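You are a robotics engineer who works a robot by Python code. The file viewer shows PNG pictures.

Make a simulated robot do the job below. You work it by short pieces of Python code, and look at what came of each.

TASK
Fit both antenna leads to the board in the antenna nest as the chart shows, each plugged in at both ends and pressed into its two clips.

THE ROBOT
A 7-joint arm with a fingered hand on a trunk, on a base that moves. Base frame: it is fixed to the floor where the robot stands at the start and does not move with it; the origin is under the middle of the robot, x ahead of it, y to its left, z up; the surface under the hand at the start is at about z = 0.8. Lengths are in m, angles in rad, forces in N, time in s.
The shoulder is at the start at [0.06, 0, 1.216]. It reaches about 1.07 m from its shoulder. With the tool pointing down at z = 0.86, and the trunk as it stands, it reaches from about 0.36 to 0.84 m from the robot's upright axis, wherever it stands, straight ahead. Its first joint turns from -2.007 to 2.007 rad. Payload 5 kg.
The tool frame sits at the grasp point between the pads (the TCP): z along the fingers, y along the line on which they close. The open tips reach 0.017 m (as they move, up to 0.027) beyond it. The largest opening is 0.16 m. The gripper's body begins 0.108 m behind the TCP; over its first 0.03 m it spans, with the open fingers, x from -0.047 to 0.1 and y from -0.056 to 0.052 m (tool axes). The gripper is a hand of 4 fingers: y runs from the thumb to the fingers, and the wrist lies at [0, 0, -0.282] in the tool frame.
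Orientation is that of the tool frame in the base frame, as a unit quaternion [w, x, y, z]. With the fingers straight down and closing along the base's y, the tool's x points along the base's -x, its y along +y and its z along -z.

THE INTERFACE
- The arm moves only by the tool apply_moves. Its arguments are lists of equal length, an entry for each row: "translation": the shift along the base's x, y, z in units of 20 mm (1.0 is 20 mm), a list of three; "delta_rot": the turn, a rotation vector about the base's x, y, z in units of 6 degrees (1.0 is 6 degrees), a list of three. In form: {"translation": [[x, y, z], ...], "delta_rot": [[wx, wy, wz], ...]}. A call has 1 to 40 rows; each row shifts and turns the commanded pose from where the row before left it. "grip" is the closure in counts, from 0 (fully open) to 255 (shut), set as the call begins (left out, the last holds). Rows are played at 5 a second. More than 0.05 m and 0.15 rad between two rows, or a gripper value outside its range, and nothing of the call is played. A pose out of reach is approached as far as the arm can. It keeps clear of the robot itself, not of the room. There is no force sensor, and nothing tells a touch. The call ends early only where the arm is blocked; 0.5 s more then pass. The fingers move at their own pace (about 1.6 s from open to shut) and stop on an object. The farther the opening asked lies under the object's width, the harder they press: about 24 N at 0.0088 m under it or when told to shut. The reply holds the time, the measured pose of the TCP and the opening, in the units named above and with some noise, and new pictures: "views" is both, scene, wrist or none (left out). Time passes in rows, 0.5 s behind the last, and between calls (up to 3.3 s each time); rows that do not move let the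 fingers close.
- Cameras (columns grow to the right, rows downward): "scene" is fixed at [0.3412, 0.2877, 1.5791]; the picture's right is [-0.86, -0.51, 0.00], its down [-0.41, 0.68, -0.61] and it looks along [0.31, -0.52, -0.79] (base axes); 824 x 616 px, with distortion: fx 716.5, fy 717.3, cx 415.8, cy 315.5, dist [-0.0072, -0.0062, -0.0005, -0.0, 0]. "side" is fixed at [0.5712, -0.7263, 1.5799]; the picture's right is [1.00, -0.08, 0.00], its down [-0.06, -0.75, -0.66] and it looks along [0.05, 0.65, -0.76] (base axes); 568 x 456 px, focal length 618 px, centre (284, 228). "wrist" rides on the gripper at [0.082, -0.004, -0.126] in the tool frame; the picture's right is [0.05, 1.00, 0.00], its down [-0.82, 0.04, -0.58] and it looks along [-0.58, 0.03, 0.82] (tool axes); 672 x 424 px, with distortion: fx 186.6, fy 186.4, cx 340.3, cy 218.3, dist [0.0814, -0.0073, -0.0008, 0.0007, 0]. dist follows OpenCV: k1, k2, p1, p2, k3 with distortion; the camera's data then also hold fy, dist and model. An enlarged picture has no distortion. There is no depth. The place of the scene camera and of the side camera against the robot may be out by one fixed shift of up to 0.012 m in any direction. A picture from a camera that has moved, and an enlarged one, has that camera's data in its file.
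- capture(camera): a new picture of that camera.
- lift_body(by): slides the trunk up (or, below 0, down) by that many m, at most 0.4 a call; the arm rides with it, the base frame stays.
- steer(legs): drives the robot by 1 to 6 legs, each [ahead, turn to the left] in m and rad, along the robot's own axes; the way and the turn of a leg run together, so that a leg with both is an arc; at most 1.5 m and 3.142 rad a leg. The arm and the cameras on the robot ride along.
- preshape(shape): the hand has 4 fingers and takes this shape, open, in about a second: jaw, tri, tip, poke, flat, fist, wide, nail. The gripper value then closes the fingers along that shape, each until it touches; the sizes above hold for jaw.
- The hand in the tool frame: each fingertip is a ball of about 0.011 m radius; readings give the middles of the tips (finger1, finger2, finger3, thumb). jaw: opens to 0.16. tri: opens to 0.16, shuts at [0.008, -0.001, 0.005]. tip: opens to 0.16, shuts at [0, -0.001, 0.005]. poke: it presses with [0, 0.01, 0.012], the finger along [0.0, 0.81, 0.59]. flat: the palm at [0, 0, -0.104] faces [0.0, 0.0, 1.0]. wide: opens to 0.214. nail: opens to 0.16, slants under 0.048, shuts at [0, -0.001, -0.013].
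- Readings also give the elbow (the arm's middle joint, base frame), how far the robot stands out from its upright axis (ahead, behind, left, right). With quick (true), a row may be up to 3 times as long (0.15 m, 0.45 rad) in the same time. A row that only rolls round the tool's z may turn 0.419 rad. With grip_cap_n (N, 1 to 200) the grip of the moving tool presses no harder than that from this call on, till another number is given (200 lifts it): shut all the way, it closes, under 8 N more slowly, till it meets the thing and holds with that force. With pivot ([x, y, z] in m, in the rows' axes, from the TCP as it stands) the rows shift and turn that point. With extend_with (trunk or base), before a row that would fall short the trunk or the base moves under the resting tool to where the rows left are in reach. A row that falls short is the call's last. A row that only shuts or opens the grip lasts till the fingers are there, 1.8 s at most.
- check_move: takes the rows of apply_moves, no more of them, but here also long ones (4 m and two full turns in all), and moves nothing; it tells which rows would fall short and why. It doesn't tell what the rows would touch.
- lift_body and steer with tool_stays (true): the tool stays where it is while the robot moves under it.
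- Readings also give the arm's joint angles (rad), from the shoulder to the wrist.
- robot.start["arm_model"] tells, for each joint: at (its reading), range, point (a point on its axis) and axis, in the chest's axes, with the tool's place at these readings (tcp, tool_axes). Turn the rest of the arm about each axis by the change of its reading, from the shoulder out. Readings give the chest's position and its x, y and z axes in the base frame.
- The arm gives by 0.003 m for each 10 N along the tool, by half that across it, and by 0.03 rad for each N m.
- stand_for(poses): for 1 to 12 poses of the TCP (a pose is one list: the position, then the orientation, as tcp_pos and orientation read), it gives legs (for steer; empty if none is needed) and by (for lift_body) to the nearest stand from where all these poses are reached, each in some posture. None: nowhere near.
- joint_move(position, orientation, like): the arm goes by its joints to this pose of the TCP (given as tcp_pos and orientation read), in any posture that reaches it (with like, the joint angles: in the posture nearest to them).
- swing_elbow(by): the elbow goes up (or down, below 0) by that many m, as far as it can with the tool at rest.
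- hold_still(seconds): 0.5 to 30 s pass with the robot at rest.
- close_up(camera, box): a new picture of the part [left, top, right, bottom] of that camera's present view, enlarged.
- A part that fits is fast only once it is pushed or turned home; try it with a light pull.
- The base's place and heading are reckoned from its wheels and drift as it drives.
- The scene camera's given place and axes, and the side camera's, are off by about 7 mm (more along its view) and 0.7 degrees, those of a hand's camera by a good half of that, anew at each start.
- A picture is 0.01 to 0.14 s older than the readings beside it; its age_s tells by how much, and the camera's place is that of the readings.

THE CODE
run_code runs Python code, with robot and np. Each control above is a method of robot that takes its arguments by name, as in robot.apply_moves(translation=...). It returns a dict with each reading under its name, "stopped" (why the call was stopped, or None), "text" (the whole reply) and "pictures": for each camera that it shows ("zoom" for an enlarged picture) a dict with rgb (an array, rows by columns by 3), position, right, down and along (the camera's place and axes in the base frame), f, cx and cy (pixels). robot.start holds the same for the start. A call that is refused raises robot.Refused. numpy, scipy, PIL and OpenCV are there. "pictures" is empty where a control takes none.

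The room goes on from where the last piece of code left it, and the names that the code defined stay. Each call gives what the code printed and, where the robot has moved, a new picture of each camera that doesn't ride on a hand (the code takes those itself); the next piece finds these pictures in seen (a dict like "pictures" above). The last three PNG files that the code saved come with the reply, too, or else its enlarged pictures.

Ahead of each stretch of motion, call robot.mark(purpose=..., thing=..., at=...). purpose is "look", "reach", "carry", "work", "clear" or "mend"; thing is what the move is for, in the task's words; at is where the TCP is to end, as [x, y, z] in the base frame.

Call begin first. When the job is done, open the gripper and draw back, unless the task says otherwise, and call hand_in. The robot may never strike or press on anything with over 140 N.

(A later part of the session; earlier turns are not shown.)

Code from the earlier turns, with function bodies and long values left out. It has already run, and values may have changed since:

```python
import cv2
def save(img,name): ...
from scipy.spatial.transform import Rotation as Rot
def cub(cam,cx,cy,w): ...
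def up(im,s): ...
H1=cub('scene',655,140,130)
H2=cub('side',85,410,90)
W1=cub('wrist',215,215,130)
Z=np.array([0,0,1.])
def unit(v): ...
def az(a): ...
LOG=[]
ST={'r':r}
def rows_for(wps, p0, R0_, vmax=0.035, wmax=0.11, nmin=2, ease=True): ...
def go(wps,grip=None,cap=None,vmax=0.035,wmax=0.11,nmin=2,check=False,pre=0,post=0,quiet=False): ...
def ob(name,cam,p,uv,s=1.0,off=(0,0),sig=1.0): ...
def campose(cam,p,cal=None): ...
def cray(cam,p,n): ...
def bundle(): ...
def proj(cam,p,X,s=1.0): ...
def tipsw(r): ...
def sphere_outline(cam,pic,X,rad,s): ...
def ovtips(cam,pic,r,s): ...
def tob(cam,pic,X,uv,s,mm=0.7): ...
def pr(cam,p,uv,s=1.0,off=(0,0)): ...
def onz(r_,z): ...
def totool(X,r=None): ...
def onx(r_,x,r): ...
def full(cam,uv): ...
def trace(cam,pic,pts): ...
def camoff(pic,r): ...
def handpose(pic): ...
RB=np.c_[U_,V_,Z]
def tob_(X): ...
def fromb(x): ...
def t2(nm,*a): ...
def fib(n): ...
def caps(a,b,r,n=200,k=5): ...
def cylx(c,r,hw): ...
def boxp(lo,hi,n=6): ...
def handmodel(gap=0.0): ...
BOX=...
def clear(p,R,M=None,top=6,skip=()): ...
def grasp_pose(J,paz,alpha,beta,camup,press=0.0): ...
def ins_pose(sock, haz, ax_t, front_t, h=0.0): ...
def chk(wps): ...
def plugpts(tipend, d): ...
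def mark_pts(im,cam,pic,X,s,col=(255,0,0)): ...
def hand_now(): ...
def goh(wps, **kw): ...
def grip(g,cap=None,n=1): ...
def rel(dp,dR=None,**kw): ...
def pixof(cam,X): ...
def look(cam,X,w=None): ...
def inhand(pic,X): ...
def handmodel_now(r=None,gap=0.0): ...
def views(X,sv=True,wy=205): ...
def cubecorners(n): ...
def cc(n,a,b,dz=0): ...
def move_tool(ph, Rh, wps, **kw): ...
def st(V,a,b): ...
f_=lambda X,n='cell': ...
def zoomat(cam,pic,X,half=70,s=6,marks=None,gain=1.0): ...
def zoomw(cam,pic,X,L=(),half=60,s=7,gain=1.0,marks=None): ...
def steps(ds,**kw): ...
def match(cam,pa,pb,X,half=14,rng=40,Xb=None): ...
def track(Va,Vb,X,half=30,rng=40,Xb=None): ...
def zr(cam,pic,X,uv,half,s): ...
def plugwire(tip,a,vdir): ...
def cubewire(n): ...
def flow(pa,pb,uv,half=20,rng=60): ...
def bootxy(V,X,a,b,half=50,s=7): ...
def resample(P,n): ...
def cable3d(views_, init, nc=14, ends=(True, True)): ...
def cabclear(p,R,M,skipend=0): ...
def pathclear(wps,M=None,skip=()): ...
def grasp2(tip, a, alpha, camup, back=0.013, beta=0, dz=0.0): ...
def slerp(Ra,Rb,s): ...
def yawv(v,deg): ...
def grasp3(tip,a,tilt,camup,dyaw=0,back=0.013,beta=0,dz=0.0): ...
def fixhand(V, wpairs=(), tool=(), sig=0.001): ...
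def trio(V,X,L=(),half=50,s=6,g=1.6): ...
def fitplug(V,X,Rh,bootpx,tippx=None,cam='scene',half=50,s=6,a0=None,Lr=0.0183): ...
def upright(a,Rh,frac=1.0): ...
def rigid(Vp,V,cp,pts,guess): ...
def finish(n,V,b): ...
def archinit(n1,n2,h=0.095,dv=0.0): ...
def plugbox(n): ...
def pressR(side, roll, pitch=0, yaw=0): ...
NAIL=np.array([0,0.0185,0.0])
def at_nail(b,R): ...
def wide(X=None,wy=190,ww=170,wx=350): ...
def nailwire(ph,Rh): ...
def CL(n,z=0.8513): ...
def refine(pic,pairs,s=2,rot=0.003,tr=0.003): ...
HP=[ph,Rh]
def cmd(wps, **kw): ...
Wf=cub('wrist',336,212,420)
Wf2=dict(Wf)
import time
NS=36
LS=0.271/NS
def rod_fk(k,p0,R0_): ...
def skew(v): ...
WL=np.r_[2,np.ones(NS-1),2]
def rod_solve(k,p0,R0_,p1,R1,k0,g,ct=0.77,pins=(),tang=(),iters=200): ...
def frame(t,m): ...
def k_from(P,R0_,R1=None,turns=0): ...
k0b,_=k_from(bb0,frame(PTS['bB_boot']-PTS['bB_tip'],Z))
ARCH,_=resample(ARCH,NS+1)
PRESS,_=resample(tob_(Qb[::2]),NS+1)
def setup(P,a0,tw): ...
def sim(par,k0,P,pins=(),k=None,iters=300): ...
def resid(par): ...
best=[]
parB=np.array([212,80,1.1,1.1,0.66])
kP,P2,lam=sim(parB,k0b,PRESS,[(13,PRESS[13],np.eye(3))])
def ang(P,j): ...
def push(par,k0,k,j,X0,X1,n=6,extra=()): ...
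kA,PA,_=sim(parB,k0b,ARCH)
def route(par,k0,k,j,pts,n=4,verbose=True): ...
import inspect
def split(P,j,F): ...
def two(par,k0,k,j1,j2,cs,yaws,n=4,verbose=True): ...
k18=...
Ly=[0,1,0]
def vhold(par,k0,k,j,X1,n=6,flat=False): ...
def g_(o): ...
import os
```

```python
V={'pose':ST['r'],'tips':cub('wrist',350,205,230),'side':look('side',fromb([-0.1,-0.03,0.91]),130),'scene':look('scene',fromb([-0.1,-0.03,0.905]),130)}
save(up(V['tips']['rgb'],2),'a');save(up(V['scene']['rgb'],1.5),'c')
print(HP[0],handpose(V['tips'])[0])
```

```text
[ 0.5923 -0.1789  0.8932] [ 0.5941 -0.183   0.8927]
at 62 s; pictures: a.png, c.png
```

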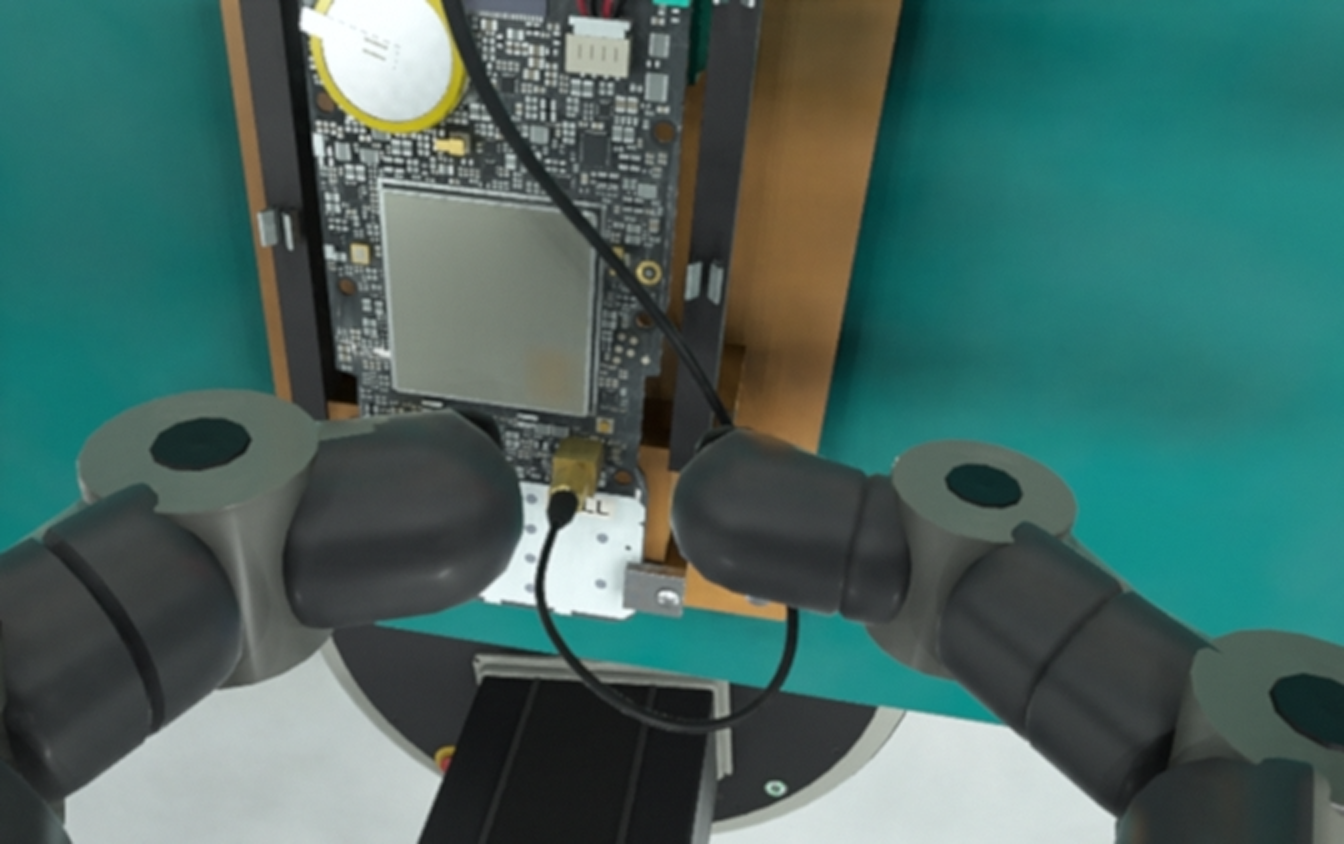

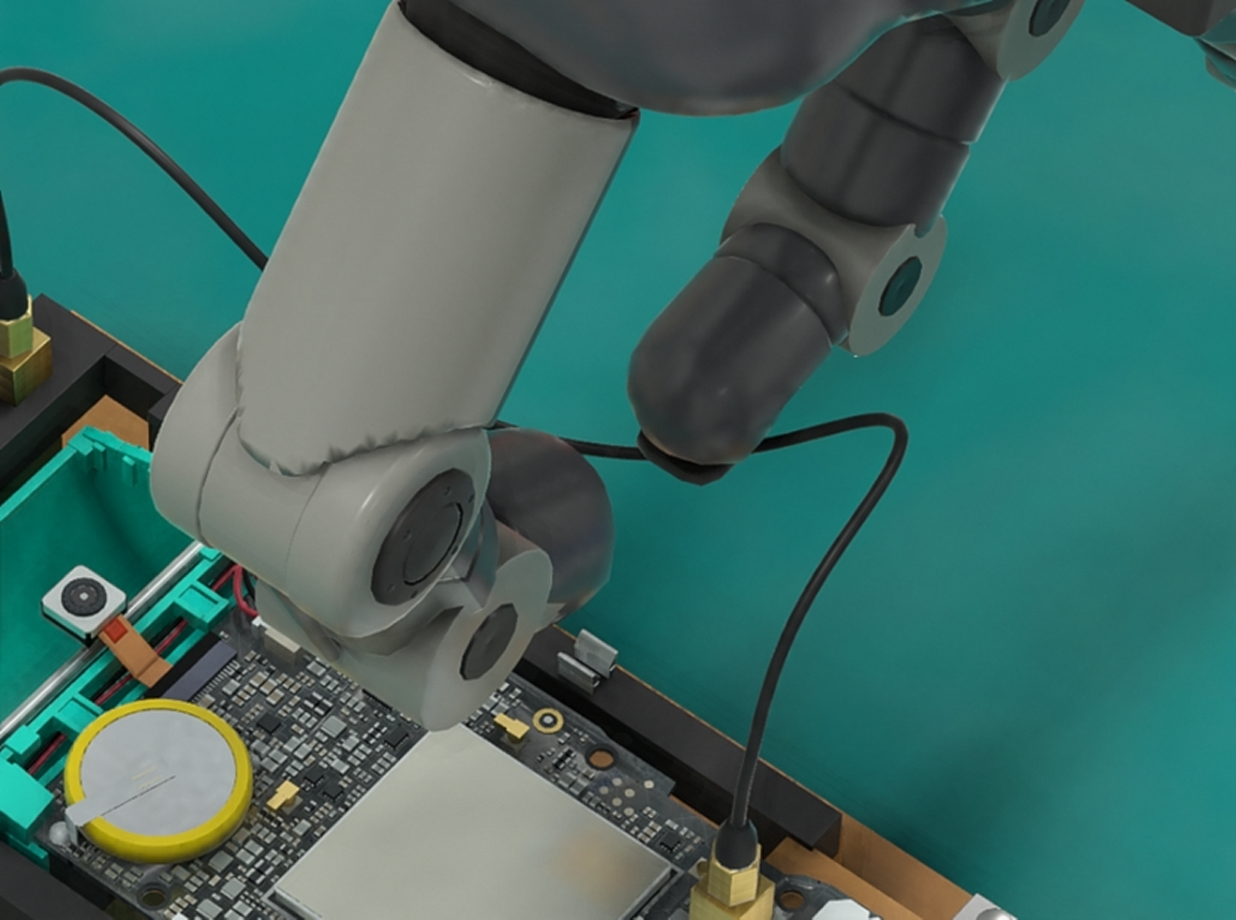

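```python
RC=0.001;SUB=8
SI=np.repeat(np.arange(NS),SUB);SF=np.tile((np.arange(SUB)+.5)/SUB,NS)
def sd_caps(X,a,b,r):
    a=np.array(a);d=np.array(b)-a;t=np.clip((X-a)@d/(d@d),0,1);v=X-a-t[:,None]*d;l=np.linalg.norm(v,axis=1)+1e-12;return l-r,v/l[:,None]
def sd_box(X,c,h,r=0,Rb=None):
    Y=X-c
    if Rb is not None: Y=Y@Rb
    q=np.abs(Y)-(np.array(h)-r);o=np.maximum(q,0);l=np.linalg.norm(o,axis=1);m=q.max(1);ins=m<0
    n=o/(l[:,None]+1e-15);n[ins]=np.eye(3)[q[ins].argmax(1)];n*=np.where(Y<0,-1,1)
    if Rb is not None: n=n@Rb.T
    return l+np.minimum(m,0)-r,n
def sd_nail(X,c,h,rc=0.003):
    Y=X-c;q=np.abs(Y[:,:2])-(np.array(h[:2])-rc);o=np.maximum(q,0);l=np.linalg.norm(o,axis=1);d2=l+np.minimum(q.max(1),0)-rc
    n2=o/(l[:,None]+1e-15);ins=l==0;n2[ins]=np.eye(2)[q[ins].argmax(1)];n2*=np.where(Y[:,:2]<0,-1,1)
    w=np.c_[d2,np.abs(Y[:,2])-h[2]];o=np.maximum(w,0);l=np.linalg.norm(o,axis=1);nw=o/(l[:,None]+1e-15);ins=l==0;nw[ins]=np.eye(2)[w[ins].argmax(1)]
    return l+np.minimum(w.max(1),0),np.c_[n2*nw[:,:1],nw[:,1]*np.where(Y[:,2]<0,-1,1)]
def mk_obs(side=-1,throat=0.00075):
    O=[('fpad','F','pad',lambda X:sd_caps(X,[0,.011,-.012],[0,.034,-.023],.011)),('tpad','T','pad',lambda X:sd_caps(X,[0,-.013,-.014],[0,-.036,-.022],.013)),
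       ('fnail','F','nail',lambda X:sd_nail(X,np.array([0,.0102,-.0007]),[.007,.0075,.0007])),('tnail','T','nail',lambda X:sd_nail(X,np.array([0,-.0112,-.0007]),[.008,.008,.0007])),
       ('fmid','F','pad',lambda X:sd_caps(X,[0,.034,-.023],[0,.058,-.056],.0135)),('tmid','T','pad',lambda X:sd_caps(X,[0,-.036,-.022],[0,-.062,-.055],.0145))]
    for n in ['railB' if side<0 else 'railG','board','can','teal','coin','camm']:
        lo,hi=map(np.array,BOX[n]);hi=hi.copy()
        if n.startswith('rail'): lo=np.array([-.132,side*.0364-.0033,.838]);hi=np.array([0,side*.0364+.0033,.8464])
        O.append((n,'W','nest',(lambda c,h:lambda X:sd_box(X,c,h))((lo+hi)/2,(hi-lo)/2)))
    for cn,u in(('c2',-.092),('c1',-.047)):
        for s in(-1,1):
            a=np.array([u,side*.0364+s*(throat+.0003),.8489]);b=np.array([u,side*.0364+s*.0026,.851]);e=unit(b-a);Rb=np.c_[[1,0,0],np.cross(e,[1,0,0]),e]
            O.append((cn+('o' if s==side else 'i'),'W','clip',(lambda c,h,Rb:lambda X:sd_box(X,c,h,.0003,Rb))((a+b)/2,[.003,.0003,np.linalg.norm(b-a)/2+.0003],Rb)))
            c=np.array([u,side*.0364+s*.0021,.8476])
            O.append((cn+('O' if s==side else 'I'),'W','clip',(lambda c:lambda X:sd_box(X,c,[.003,.0005,.0013],.0003))(c)))
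    return O
class Sim:
    KN=3e7;KE=1e8
    def __init__(s,k,par=None,k0=None,mu=None,side=-1,ends=None,obs=None):
        par=par or parB;k0=k0b if k0 is None else k0
        s.k=k.copy();s.k0=par[3]*k0.ravel();s.g=par[2]*1000;s.W=(WL[:,None]*[1,1,par[4]]).ravel()/LS
        if ends is None: _,R0_,R1=setup(ARCH,par[0],par[1]);ends=(ARCH[0],R0_,ARCH[-1],R1)
        s.p0,s.R0,s.p1,s.R1=ends;s.mu=mu or dict(pad=1.0,nail=1.0,nest=0.6,clip=0.5);s.O=obs or mk_obs(side);s.fr=None;s.S={};s.N={};s.pins=[]
    def copy(s):
        import copy;c=copy.copy(s);c.k=s.k.copy();c.S=dict(s.S);c.N=dict(s.N);c.mu=dict(s.mu);c.pins=list(s.pins);return c
    def pts(s,k):
        P,Rs=rod_fk(k,s.p0,s.R0);return P,Rs,P[SI]+Rs[SI,:,2]*(SF*LS)[:,None]
    def step(s,p,R,g,outer=4,inner=12):
        fr={'F':(p+R[:,1]*g/2,R),'T':(p-R[:,1]*g/2,R),'W':(np.zeros(3),np.eye(3))};old=s.fr or fr;s.hand=(p,R,g)
        P,Rs,X0=s.pts(s.k);near=[]
        for i,(nm,b,m,f) in enumerate(s.O):
            d,_=f((X0-fr[b][0])@fr[b][1]);idx=np.where(d<0.007)[0]
            if len(idx):
                A=(X0[idx]-old[b][0])@old[b][1]-s.S.get(i,np.zeros((len(X0),3)))[idx];near.append((i,b,s.mu[m],f,idx,A))
        def ev(k,FN,hess):
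            P,Rs,X=s.pts(k);e1=P[-1]-s.p1;e2=Rot.from_matrix(Rs[-1]@s.R1.T).as_rotvec()*0.02
            E=.5*(s.W*(k-s.k0)**2).sum()+s.g*LS*P[:,2].sum()+.5*s.KE*(e1@e1+e2@e2);I=[];G=[];H=[];info={}
            for j,Xp,M in s.pins:
                e=M@(X[j]-Xp);E+=.5*s.KN*e@e;I.append([j]);G.append([s.KN*M.T@e]);H.append([s.KN*M.T@M])
            for i,b,mu,f,idx,A in near:
                o,Rb=fr[b];Y=(X[idx]-o)@Rb;d,n=f(Y);pen=np.maximum(RC-d,0);E+=.5*s.KN*pen@pen
                if FN is None: info[i]=(idx,pen*s.KN,n,Y-A);continue
                Nn,nl=FN[i];lim=mu*Nn;t=Y-A;t=t-nl*(t*nl).sum(1)[:,None];tl=np.linalg.norm(t,axis=1)+1e-15;st_=s.KN*tl<=lim
                E+=np.where(st_,.5*s.KN*tl**2,lim*(tl-lim/2/s.KN)).sum();w=np.where(st_,s.KN,lim/tl)
                if hess:
                    a=(pen>0)|(lim>0)
                    if a.any():
                        gl=(-s.KN*pen[:,None]*n+w[:,None]*t)[a];nw=n[a]@Rb.T;n2=nl[a]@Rb.T;th=(t/tl[:,None])[a]@Rb.T
                        I.append(idx[a]);G.append(gl@Rb.T)
                        H.append(s.KN*(pen[a]>0)[:,None,None]*nw[:,:,None]*nw[:,None]+w[a][:,None,None]*(np.eye(3)-n2[:,:,None]*n2[:,None]-0.8*(~st_[a])[:,None,None]*th[:,:,None]*th[:,None]))
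                        info[i]=(idx[a],-gl@Rb.T,pen[a].sum()*s.KN)
            if FN is None: return info
            if not hess: return E
            S_=skew(k.reshape(-1,3));Aw=Rs@(np.eye(3)-S_/2+S_@S_/6)
            def Jx(Xs,seg):
                J=-skew((Xs[:,None]-P[None]).reshape(-1,3)).reshape(len(Xs),NS+1,3,3)@Aw[None];J*=(np.arange(NS+1)[None]<=seg[:,None])[:,:,None,None];return J.transpose(0,2,1,3).reshape(len(Xs),3,-1)
            m=np.cumsum(P[::-1],0)[::-1]-P*np.arange(NS+1,0,-1)[:,None]
            J1=Jx(P[-1:],np.array([NS-1]))[0];J2=Aw.transpose(1,0,2).reshape(3,-1)*0.02
            gr=s.W*(k-s.k0)+s.g*LS*np.einsum('ni,nij->nj',np.cross(m,Z),Aw).ravel()+s.KE*(J1.T@e1+J2.T@e2);Hs=np.diag(s.W*1.2)+s.KE*(J1.T@J1+J2.T@J2)
            if I:
                I=np.concatenate(I);G=np.concatenate(G);H=np.concatenate(H);J=Jx(X[I],SI[I]);Jf=J.reshape(-1,J.shape[2]);gr+=Jf.T@G.ravel();Hs+=Jf.T@(H@J).reshape(Jf.shape)
            return E,gr,Hs,info
        c=ev(s.k,None,False);FN={i:(s.N.get(i,np.zeros(len(X0)))[c[i][0]],c[i][2]) for i in c};k=s.k
        for o_ in range(outer):
            for it in range(inner):
                E,gr,Hs,info=ev(k,FN,True);d=-np.linalg.solve(Hs,gr);d*=min(1,0.02/np.abs(d).max());a=1
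                while a>0.01 and ev(k+a*d,FN,False)>E: a*=0.4
                k=k+a*d
                if np.abs(d).max()<3e-5: break
            c=ev(k,None,False);FN={i:(c[i][1] if o_==0 else 0.5*(c[i][1]+FN[i][0]),c[i][2]) for i in c} if o_<outer-1 else FN
        s.k=k;s.fr=fr;s.S={};s.N={};s.info=ev(k,FN,True)[3];s.P,_,s.X=s.pts(k)
        for i,b,mu,f,idx,A in near:
            _,Nn,n,t=c[i];t=t-n*(t*n).sum(1)[:,None];tl=np.linalg.norm(t,axis=1)+1e-15;t=t*np.minimum(1,mu*Nn/s.KN/tl)[:,None]
            s.S[i]=np.zeros((len(X0),3));s.S[i][idx]=t;s.N[i]=np.zeros(len(X0));s.N[i][idx]=Nn
    def move(s,p,R,g,ds=0.001,rep=None):
        p0,R0_,g0=s.hand;rv=Rot.from_matrix(R@R0_.T).as_rotvec();n=int(max(1,np.ceil((np.linalg.norm(p-p0)+np.linalg.norm(rv)*0.025+abs(g-g0)/2)/ds)))
        for t in np.linspace(0,1,n+1)[1:]: s.step(p0+(p-p0)*t,Rot.from_rotvec(rv*t).as_matrix()@R0_,g0+(g-g0)*t)
        if rep is not None: s.report(rep)
    def report(s,lab=''):
        X=s.X;j=8*9+X[72:216,2].argmin();t=X[j+4]-X[j-4]
        print(lab,'valley',(X[j]*1000).round(1),'j%.1f yaw %.0f'%(j/8,np.degrees(np.arctan2(t[1],t[0]))),'|',' '.join('%s@%.1f N%.0f F%s'%(s.O[i][0],v[0].mean()/8,v[2],v[1].sum(0).round(-1).astype(int).tolist()) for i,v in s.info.items() if v[2]>1))
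def hb(azl,roll=0,pitch=0):
    # hand in board axes; azl: azimuth of the line finger2 -> thumb
    return RB.T@pressR(-1,roll,pitch,azl-90)
print(RB.round(3),hb(90).round(2))
Rh=hb(90,10);pn=lambda b,R,g: np.array(b)/1000-R@np.array([0,.0102+g/2,0])
t0=time.time()
S=Sim(kA);S.step(pn((-101,-51,960),Rh,.018),Rh,.018)
for b in [(-101,-51,945),(-101,-49,925),(-100.5,-47,905),(-100,-45.5,891)]: S.move(pn(b,Rh,.018),Rh,.018,0.0015,b)
print(time.time()-t0);print((S.P*1000).round(0)[::2].tolist())
```

```text
[[ 0.991  0.137  0.   ]
 [-0.137  0.991  0.   ]
 [ 0.    -0.     1.   ]] [[ 1. -0.  0.]
 [-0. -1.  0.]
 [ 0.  0. -1.]]
(-101, -51, 945) valley [-119.2  -40.7  928.9] j9.0 yaw -54 | fnail@12.9 N146 F[-20, 60, -190]
(-101, -49, 925) valley [-119.4  -45.6  923.5] j9.0 yaw -56 | fpad@12.6 N490 F[-130, 460, -630]
(-100.5, -47, 905) valley [-92.6 -77.9 908.7] j13.9 yaw -34 | fpad@11.5 N753 F[-260, 510, -900]
(-100, -45.5, 891) valley [-99.  -91.8 903.1] j13.9 yaw -32 | fmid@12.1 N291 F[-90, -20, -400]
19.084641456604004
[[-131.0, -17.0, 869.0], [-130.0, -20.0, 884.0], [-130.0, -29.0, 896.0], [-127.0, -41.0, 904.0], [-124.0, -56.0, 906.0], [-118.0, -70.0, 906.0], [-110.0, -82.0, 904.0], [-99.0, -92.0, 903.0], [-85.0, -97.0, 904.0], [-70.0, -97.0, 907.0], [-56.0, -93.0, 911.0], [-45.0, -84.0, 916.0], [-35.0, -74.0, 920.0], [-25.0, -63.0, 921.0], [-16.0, -51.0, 917.0], [-8.0, -41.0, 909.0], [-3.0, -33.0, 898.0], [-1.0, -28.0, 884.0], [0.0, -26.0, 869.0]]
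at 62 s; pictures: none, as the robot has not moved
```

```python
import os
os.environ['OMP_NUM_THREADS']='1'
print(np.degrees(Rot.from_matrix(RB.T@HP[1]@hb(90,10).T).as_rotvec()))
for r in LOG[-4:]: print(r['time'],(tob_(np.array(r['tcp_pos']))*1000).round(1),r['opening'])
t0=time.time()
S=Sim(kA,mu=dict(pad=3,nail=3,nest=.6,clip=.5));S.step(pn((-101,-51,960),Rh,.018),Rh,.018)
for z in np.linspace(950,891,9):
    b=(-101+(950-z)/59,-51+5.5*(950-z)/59,z);S.move(pn(b,Rh,.018),Rh,.018,0.0015,np.round(b))
    print('    ',[(((S.X[v[0]].mean(0)-S.hand[0])@Rh)*1000).round(1).tolist() for v in S.info.values()])
print(time.time()-t0);print((S.P*1000).round(0)[::2].tolist());print((resample(PRESS,19)[0]*1000).round(0).tolist())
```

```text
[0. 0. 0.]
53.4 [ -3.7 -40.6 867.9] 0.0177
57.4 [-95.8 -35.5 964.8] 0.0178
59.8 [-97.5 -34.1 927.3] 0.0178
61.6 [-97.9 -28.9 892.6] 0.0178
[-101.  -51.  950.] valley [-121.8  -34.2  931.6] j9.0 yaw -48 | fnail@13.8 N301 F[60, 280, -460]
     [[5.1, 21.6, 1.7]]
[-101.  -50.  943.] valley [-119.9  -40.5  928.6] j9.0 yaw -54 | fnail@12.4 N326 F[-80, 180, -360]
     [[-3.1, 26.5, 1.5]]
[-101.  -50.  935.] valley [-122.   -42.   927.5] j9.0 yaw -56 | fpad@13.4 N372 F[-140, 310, -480]
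     [[1.2, 32.9, -5.0]]
[-101.  -49.  928.] valley [-123.3  -40.9  926.1] j9.0 yaw -54 | fpad@13.1 N595 F[-220, 630, -780]
     [[-1.1, 31.6, -4.3]]
[-100.  -48.  920.] valley [-95.9 -65.3 922.1] j14.0 yaw -32 | fpad@12.6 N760 F[-300, 920, -980]
     [[-3.8, 29.7, -4.0]]
[-100.  -48.  913.] valley [-89.9 -69.  912.9] j15.0 yaw -29 | fpad@12.2 N811 F[-370, 1170, -1070]
     [[-5.9, 27.9, -4.2]]
[-100.  -47.  906.] valley [-85.3 -72.5 903.5] j15.9 yaw -27 | fpad@11.9 N841 F[-470, 1410, -1130]
     [[-7.8, 26.0, -4.8]]
[-100.  -46.  898.] valley [-86.7 -72.3 893. ] j15.9 yaw -30 | fpad@11.4 N841 F[-580, 1630, -1110]
     [[-9.7, 23.6, -6.0]]
[-100.  -46.  891.] valley [-87.1 -71.4 882.4] j16.0 yaw -30 | fpad@11.3 N838 F[-690, 1800, -1010]
     [[-10.2, 23.0, -6.5]]
8.743976831436157
[[-131.0, -17.0, 869.0], [-132.0, -16.0, 884.0], [-133.0, -15.0, 899.0], [-129.0, -22.0, 911.0], [-122.0, -35.0, 913.0], [-115.0, -45.0, 904.0], [-108.0, -53.0, 894.0], [-99.0, -62.0, 886.0], [-88.0, -71.0, 882.0], [-74.0, -77.0, 884.0], [-61.0, -79.0, 891.0], [-49.0, -77.0, 900.0], [-38.0, -71.0, 909.0], [-27.0, -63.0, 915.0], [-17.0, -53.0, 915.0], [-8.0, -42.0, 909.0], [-3.0, -33.0, 898.0], [-0.0, -28.0, 884.0], [0.0, -26.0, 869.0]]
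[[-131.0, -17.0, 869.0], [-132.0, -17.0, 884.0], [-131.0, -22.0, 898.0], [-132.0, -33.0, 908.0], [-130.0, -47.0, 912.0], [-121.0, -56.0, 905.0], [-110.0, -53.0, 896.0], [-98.0, -45.0, 890.0], [-86.0, -37.0, 890.0], [-74.0, -30.0, 895.0], [-63.0, -23.0, 903.0], [-53.0, -20.0, 914.0], [-41.0, -18.0, 924.0], [-27.0, -18.0, 928.0], [-13.0, -19.0, 924.0], [-3.0, -21.0, 913.0], [1.0, -23.0, 899.0], [1.0, -25.0, 884.0], [-0.0, -26.0, 869.0]]
at 62 s; pictures: none, as the robot has not moved
```

```python
print(Wf['pose']['time'],Wf2['pose']['time'],[ (n,globals()[n]['pose']['time']) for n in ['V','Va','Vb','Vp'] if 'pose' in globals()[n]])
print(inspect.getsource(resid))
for n in ['tips','side','scene']: print(Wf[n]['rgb'].shape)
save(up(Wf['tips']['rgb'],2),'a');save(up(Wf['side']['rgb'],2),'b');save(up(Wf['scene']['rgb'],1.5),'c')
print(best if np.size(best,0)<20 else best[:10])
```

```text
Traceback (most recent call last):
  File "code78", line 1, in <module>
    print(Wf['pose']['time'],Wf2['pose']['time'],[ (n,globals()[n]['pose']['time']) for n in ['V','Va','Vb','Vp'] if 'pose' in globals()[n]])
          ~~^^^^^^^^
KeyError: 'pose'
at 62 s; pictures: none, as the robot has not moved
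```

```python
_old=Sim.step
def _step(s,p,R,g,outer=4,inner=10):
    # stick first: points that the new hand pose would press get a first guess of the normal force
    fr={'F':(p+R[:,1]*g/2,R),'T':(p-R[:,1]*g/2,R)};X=s.pts(s.k)[2]
    for i,(nm,b,m,f) in enumerate(s.O):
        if b=='W': continue
        pen=np.maximum(RC-f((X-fr[b][0])@fr[b][1])[0],0)
        if pen.sum()>0 and (i not in s.N or s.N[i].sum()<1): s.N[i]=pen/pen.sum()*200
    _old(s,p,R,g,outer,inner)
Sim.step=_step
def now(mu,par=None,k=None):
    S=Sim(kP if k is None else k,par=par,mu=mu);R=hb(90,10);p=pn((-100,-45.5,891),R,.018)
    S.pins=[(13*8,S.pts(S.k)[2][13*8],np.eye(3))];S.step(p+Z*0.004,R,.018)
    for dz in np.arange(3.5,-0.1,-0.5):
        S.step(p+Z*dz/1000,R,.018)
        if any(v[2]>1500 for v in S.info.values()): break
    print('touch at dz',dz);S.pins=[];S.step(*S.hand);S.step(*S.hand);S.move(p,R,.018);return S
MU=dict(pad=1.5,nail=1.5,nest=.8,clip=.8)
S0_=now(MU);S0_.report('now');print([(((S0_.X[v[0]].mean(0)-S0_.hand[0])@S0_.hand[1])*1000).round(1).tolist() for v in S0_.info.values()])
t0=time.time()
S=S0_.copy()
for z in [885,878,871,864,857,853]:
    S.move(pn((-100,-46,z),Rh,.018),Rh,.018,0.001,z)
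print(time.time()-t0)
```

```text
touch at dz 3.5
now valley [-95.3 -93.4 903.9] j14.9 yaw -22 | fmid@12.6 N265 F[-170, 150, -420]
[[-9.3, 54.8, -20.3]]
885 valley [-95.3 -94.6 898.1] j14.9 yaw -22 | fmid@12.6 N277 F[-170, 150, -440]
878 valley [-94.5 -95.7 891.4] j15.0 yaw -20 | fmid@12.5 N292 F[-170, 150, -480]
871 valley [-94.5 -96.  884.1] j15.0 yaw -19 | fmid@12.5 N310 F[-170, 150, -510]
864 valley [-94.5 -95.6 876.5] j15.0 yaw -19 | fmid@12.4 N339 F[-170, 140, -570]
857 valley [-94.5 -95.2 868.9] j15.0 yaw -18 | fmid@12.4 N401 F[-160, 60, -630]
853 valley [-94.4 -94.9 864.7] j15.0 yaw -17 | fmid@12.4 N456 F[-160, -20, -680]
4.09058690071106
at 62 s; pictures: none, as the robot has not moved
```

```python
R=hb(90,10);p=pn((-100,-45.5,891),R,.018)
S=Sim(kP,mu=dict(pad=6,nail=6,nest=.8,clip=.8));X=S.pts(S.k)[2]
for i in (0,2): 
    d,n=S.O[i][3]((X-p-R[:,1]*.009)@R);j=d.argmin();print(S.O[i][0],d.min()*1000,j/8,((X[j]-p)@R*1000).round(1))
Q=resample(PRESS,289)[0]
for i in (0,2): 
    d,n=S.O[i][3]((Q-p-R[:,1]*.009)@R);j=d.argmin();print('obs',S.O[i][0],d.min()*1000,j/8,((Q[j]-p)@R*1000).round(1))
S.pins=[(13*8,X[13*8],np.eye(3))]
for dz in [6,5,4,3,2,1,0]:
    S.step(p+Z*dz/1000,R,.018);S.report(dz)
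print(((rod_fk(kA,ARCH[0],S.R0)[0]-ARCH)*1000).round(1)[::3].tolist())
print(((rod_fk(kP,ARCH[0],S.R0)[0]-PRESS)*1000).round(1)[::3].tolist())
print((k0b.reshape(-1,3)[:,:2]/LS).round(0).tolist())
```

```text
fpad 0.32706468142728107 12.75 [-5.7 22.9 -2.7]
fnail -0.5684546071006417 13.375 [-1.8 21.4 -0.6]
obs fpad 0.3813325633687057 13.0 [-4.6 22.6 -1.9]
obs fnail -0.6849487073222628 13.375 [-2.3 21.3 -0.7]
6 valley [-91.6 -41.7 888.4] j15.0 yaw 33 | 
5 valley [-91.6 -41.7 888.4] j15.0 yaw 33 | 
4 valley [-97.5 -45.4 890.9] j14.0 yaw 29 | fnail@12.5 N1641 F[4290, 2150, -3010]
3 valley [-104.   -48.9  892. ] j13.0 yaw 26 | fnail@13.2 N2241 F[6120, 2710, -4990]
2 valley [-110.8  -52.1  891.1] j12.0 yaw 23 | fnail@13.2 N17246 F[6060, 1660, -21490]
1 valley [-110.7  -52.1  889.9] j12.0 yaw 23 | fnail@13.3 N41734 F[5960, 1680, -46380]
0 valley [-111.6  -52.5  888.7] j11.9 yaw 23 | fnail@13.2 N66887 F[5930, 1740, -71520]
[[0.0, 0.0, 0.0], [-0.8, -0.9, 0.1], [-5.3, 0.6, 1.7], [-3.4, 2.0, 1.7], [-0.4, 2.9, 0.2], [-0.8, 2.6, 1.0], [-1.0, 0.5, 1.4], [-0.3, -1.7, 2.1], [-0.7, -1.6, 1.1], [-1.6, -2.2, -0.0], [-2.1, -1.9, -0.1], [-1.5, 0.2, 0.0], [0.0, 0.0, -0.0]]
[[-0.0, -0.1, -0.0], [-4.6, -0.9, -0.7], [-8.8, 0.6, -0.3], [-2.5, 2.9, -1.2], [-0.2, 1.0, 0.5], [0.3, -0.9, -0.5], [0.4, -0.8, -1.4], [-0.6, -0.7, -0.4], [-0.9, -0.5, -0.3], [-0.8, -0.6, -0.8], [-0.4, -0.8, -0.1], [-0.5, -0.5, -0.1], [0.0, 0.1, -0.0]]
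[[-10.0, -1.0], [-2.0, 0.0], [-3.0, 0.0], [-5.0, 0.0], [-7.0, 0.0], [-9.0, 0.0], [-10.0, 0.0], [-7.0, 0.0], [-4.0, 0.0], [-1.0, 0.0], [2.0, -0.0], [4.0, -0.0], [6.0, -0.0], [8.0, -0.0], [9.0, -0.0], [10.0, -0.0], [11.0, -0.0], [12.0, -0.0], [13.0, -0.0], [14.0, -0.0], [14.0, -0.0], [10.0, -0.0], [5.0, -0.0], [-0.0, 0.0], [-4.0, 0.0], [-6.0, 0.0], [-6.0, 0.0], [-6.0, 0.0], [-7.0, 0.0], [-6.0, 0.0], [-5.0, 0.0], [-5.0, 0.0], [-4.0, 0.0], [-3.0, 0.0], [-3.0, 0.0], [-2.0, 0.0], [-0.0, 0.0]]
at 62 s; pictures: none, as the robot has not moved
```

```python
Xc=HP[0]+HP[1]@NAIL
Vn={'pose':ST['r'],'tips':cub('wrist',372,190,112),'side':look('side',Xc+Z*0.005,90),'scene':look('scene',Xc+Z*0.005,130)}
def circ(cam,pic,C,r,s):
    o,_=campose(cam,pic);d=unit(C-o);a=unit(np.cross(d,[0.3,0.2,1]));b=np.cross(d,a);D=np.linalg.norm(C-o);rr=r*np.sqrt(1-(r/D)**2);c=C-d*r*r/D
    return proj(cam,pic,np.array([c+rr*(np.cos(t)*a+np.sin(t)*b) for t in np.linspace(0,6.283,60)]),s)
def draw(im,pts,col,th=1): cv2.polylines(im,[np.round(np.array(pts)*16).astype(np.int32)],False,col,th,cv2.LINE_AA,4)
def gam(im,g=0.6): return (255*(im/255.)**g).astype(np.uint8)
tips_=np.array(ST['r']['fingertips'])
fT=np.array([0,.0195,-.012]);tT=np.array([0,-.0222,-.014])
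ph,Rh_=handpose(Vn['tips'])
im=gam(up(Vn['tips']['rgb'],2)).copy();draw(im,circ('wrist',Vn['tips'],ph+Rh_@fT,.011,2),(255,0,0));draw(im,proj('wrist',Vn['tips'],nailwire(ph,Rh_),2),(255,255,0))
Qw=np.array([fromb(x) for x in resample(PRESS,289)[0]]);draw(im,proj('wrist',Vn['tips'],Qw[60:170]-HP[0]+ph,2),(0,255,0));save(im,'a')
im=gam(up(Vn['scene']['rgb'],3)).copy();draw(im,circ('scene',Vn['scene'],HP[0]+HP[1]@fT,.011,3),(255,0,0));draw(im,circ('scene',Vn['scene'],HP[0]+HP[1]@tT,.013,3),(255,0,0));draw(im,proj('scene',Vn['scene'],nailwire(*HP),3),(255,255,0));draw(im,proj('scene',Vn['scene'],Qw,3),(0,255,0))
save(im[520:1320,640:1840],'c')
im=gam(up(Vn['side']['rgb'],2)).copy();draw(im,circ('side',Vn['side'],HP[0]+HP[1]@fT,.011,2),(255,0,0));draw(im,proj('side',Vn['side'],nailwire(*HP),2),(255,255,0));draw(im,proj('side',Vn['side'],Qw,2),(0,255,0));save(im,'b')
```

```text
at 62 s; pictures: a.png, c.png, b.png
```

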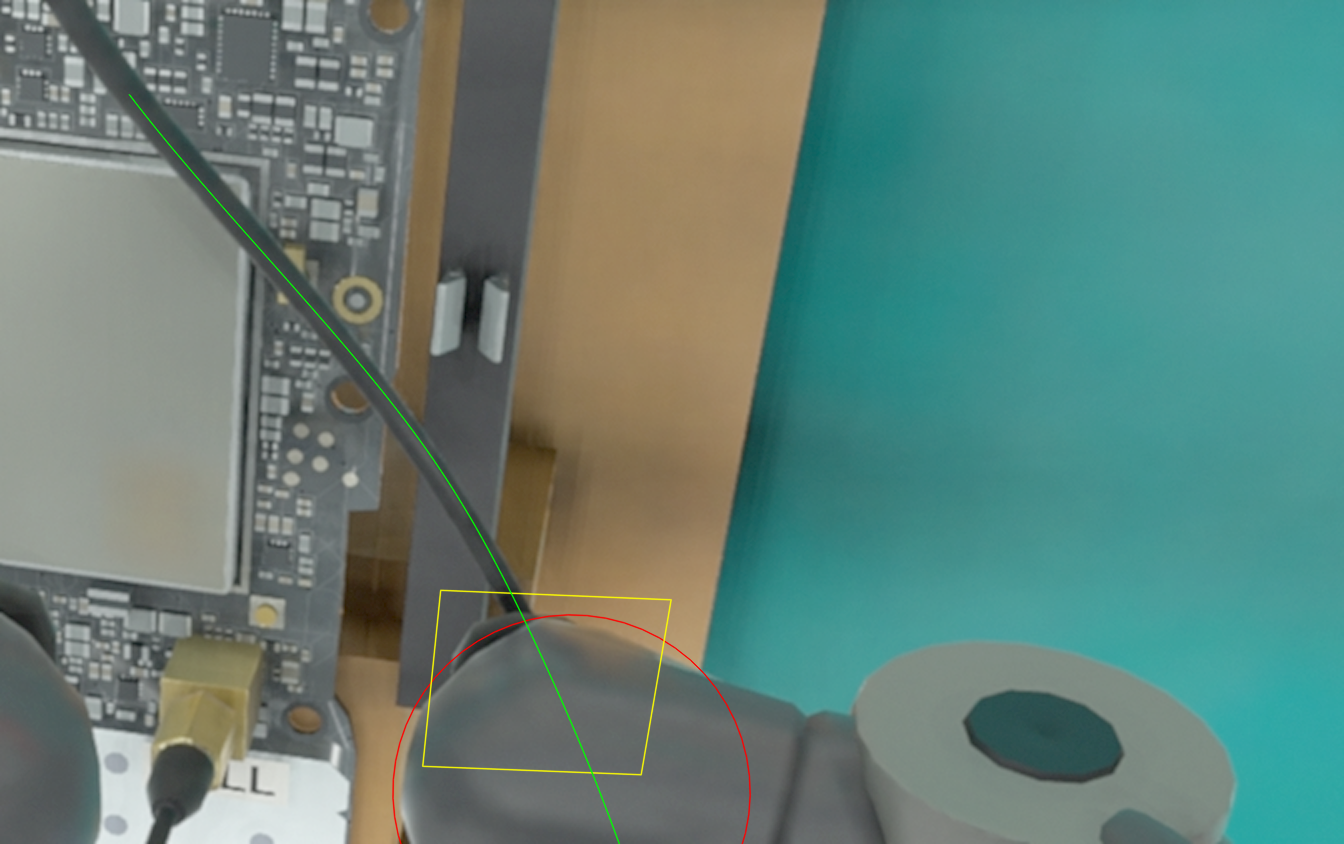

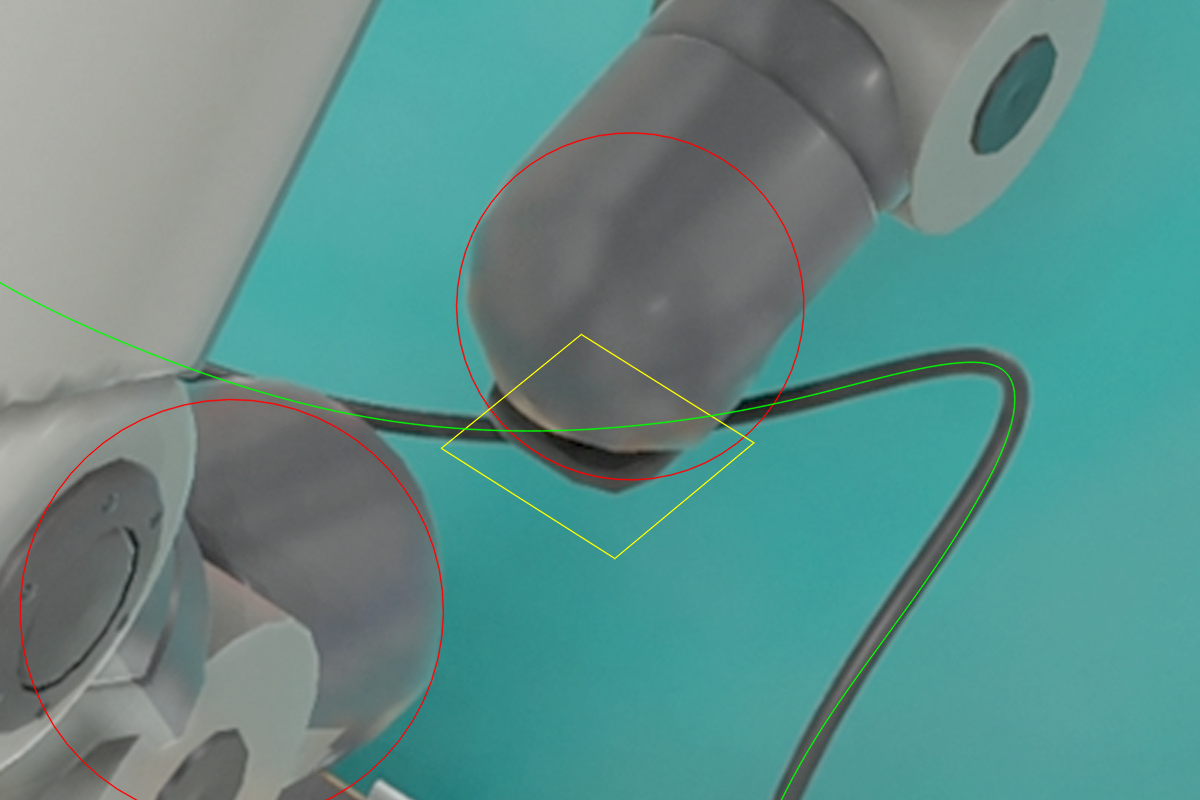

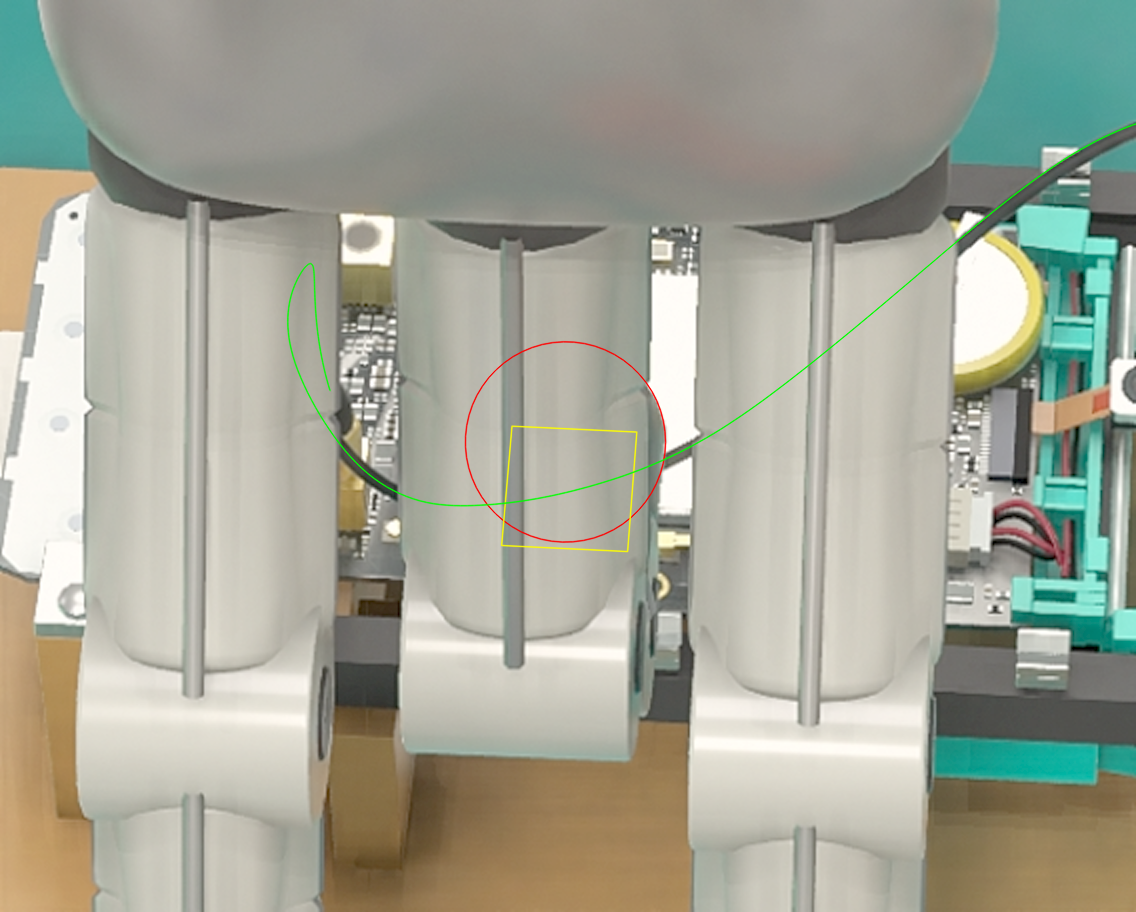

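```python
def now(mu,par=None,k=None):
    S=Sim(kP if k is None else k,par=par,mu=mu);R=hb(90,10);p=pn((-100,-45.5,891),R,.018);X=S.pts(S.k)[2]
    for dz in np.arange(6,0,-0.02):
        if min(S.O[i][3]((X-p-Z*dz/1000-R[:,1]*.009)@R)[0].min() for i in(0,2))<RC-0.00002: break
    S.step(p+Z*dz/1000,R,.018) if False else None
    i=2;pen=np.maximum(RC-S.O[i][3]((X-p-Z*dz/1000-R[:,1]*.009)@R)[0],0);S.N={i:pen/max(pen.sum(),1e-12)*800}
    for _ in range(3): S.step(p+Z*dz/1000,R,.018)
    return S
for m in [1.5,2,2.5,3.5]:
    S=now(dict(pad=m,nail=m,nest=.8,clip=.8));S.report(m);print('   ',(S.hand[0]*1000).round(1),[(((S.X[v[0]].mean(0)-S.hand[0])@S.hand[1])*1000).round(1).tolist() for v in S.info.values()])
```

```text
1.5 valley [-81.2 -67.3 882.5] j16.9 yaw -23 | 
    [-100.   -26.6  899. ] [[-8.6, 25.5, -1.3], [-6.9, 26.9, 0.4]]
2 valley [-96.  -74.5 878.9] j16.9 yaw -11 | 
    [-100.   -26.6  899. ] [[-23.4, 36.7, 1.6]]
2.5 valley [-83.  -66.8 881.1] j16.9 yaw -25 | fnail@12.4 N841 F[-610, 1660, -800]
    [-100.   -26.6  899. ] [[-7.9, 24.0, 0.3]]
3.5 valley [-83.  -66.8 881.1] j16.9 yaw -25 | fnail@12.4 N828 F[-610, 1660, -800]
    [-100.   -26.6  899. ] [[-7.9, 24.0, 0.3]]
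at 62 s; pictures: none, as the robot has not moved
```

```python
def hw(azl,roll=0,pitch=0): return pressR(-1,roll,pitch,azl-90)
CT=np.array([-.006,.023,-.0015])
c0=tob_(HP[0]+HP[1]@CT);print((c0*1000).round(1))
def about(c,R,ct=CT): return (fromb(np.array(c)/1000)-R@ct,R)
wps=[about((-106.5,-49.5,885),hw(75,10)),about((-107,-49,879),hw(60,10))]
print(clear(*wps[-1],M=handmodel(0.018)))
robot.mark(purpose='work',thing='black lead into its near clip',at=wps[-1][0].tolist())
cmd(wps,vmax=0.004,wmax=0.07)
W=wide(fromb([-0.085,-0.035,0.875]),wy=185,ww=170,wx=350)
```

```text
[-106.5  -49.7  890.7]
[(29.3, 'fnail', 'clipB2'), (29.7, 'ftip', 'clipB2'), (34.8, 'tnail', 'can'), (36.2, 'ttip', 'can'), (42.8, 'fdip', 'plug_cell'), (45.4, 'tdip', 'coin')]
t 63.9 stopped None tcp [0.6017, -0.1867, 0.8828] q [-0.08, 0.943, -0.322, 0.029] open 0.0178 
 tips [[0.0295, 0.125, -0.015], [-0.0006, 0.019, -0.0109], [-0.03, 0.1243, -0.0141], [-0.001, -0.0224, -0.0143]] 
 joints [-0.243, 1.056, -0.906, 1.745, 0.918, 1.166, 0.663] chest [-0.0002, -0.0009, 1.2165]
at 64 s; pictures: scene, side, a.png, b.png, c.png
```

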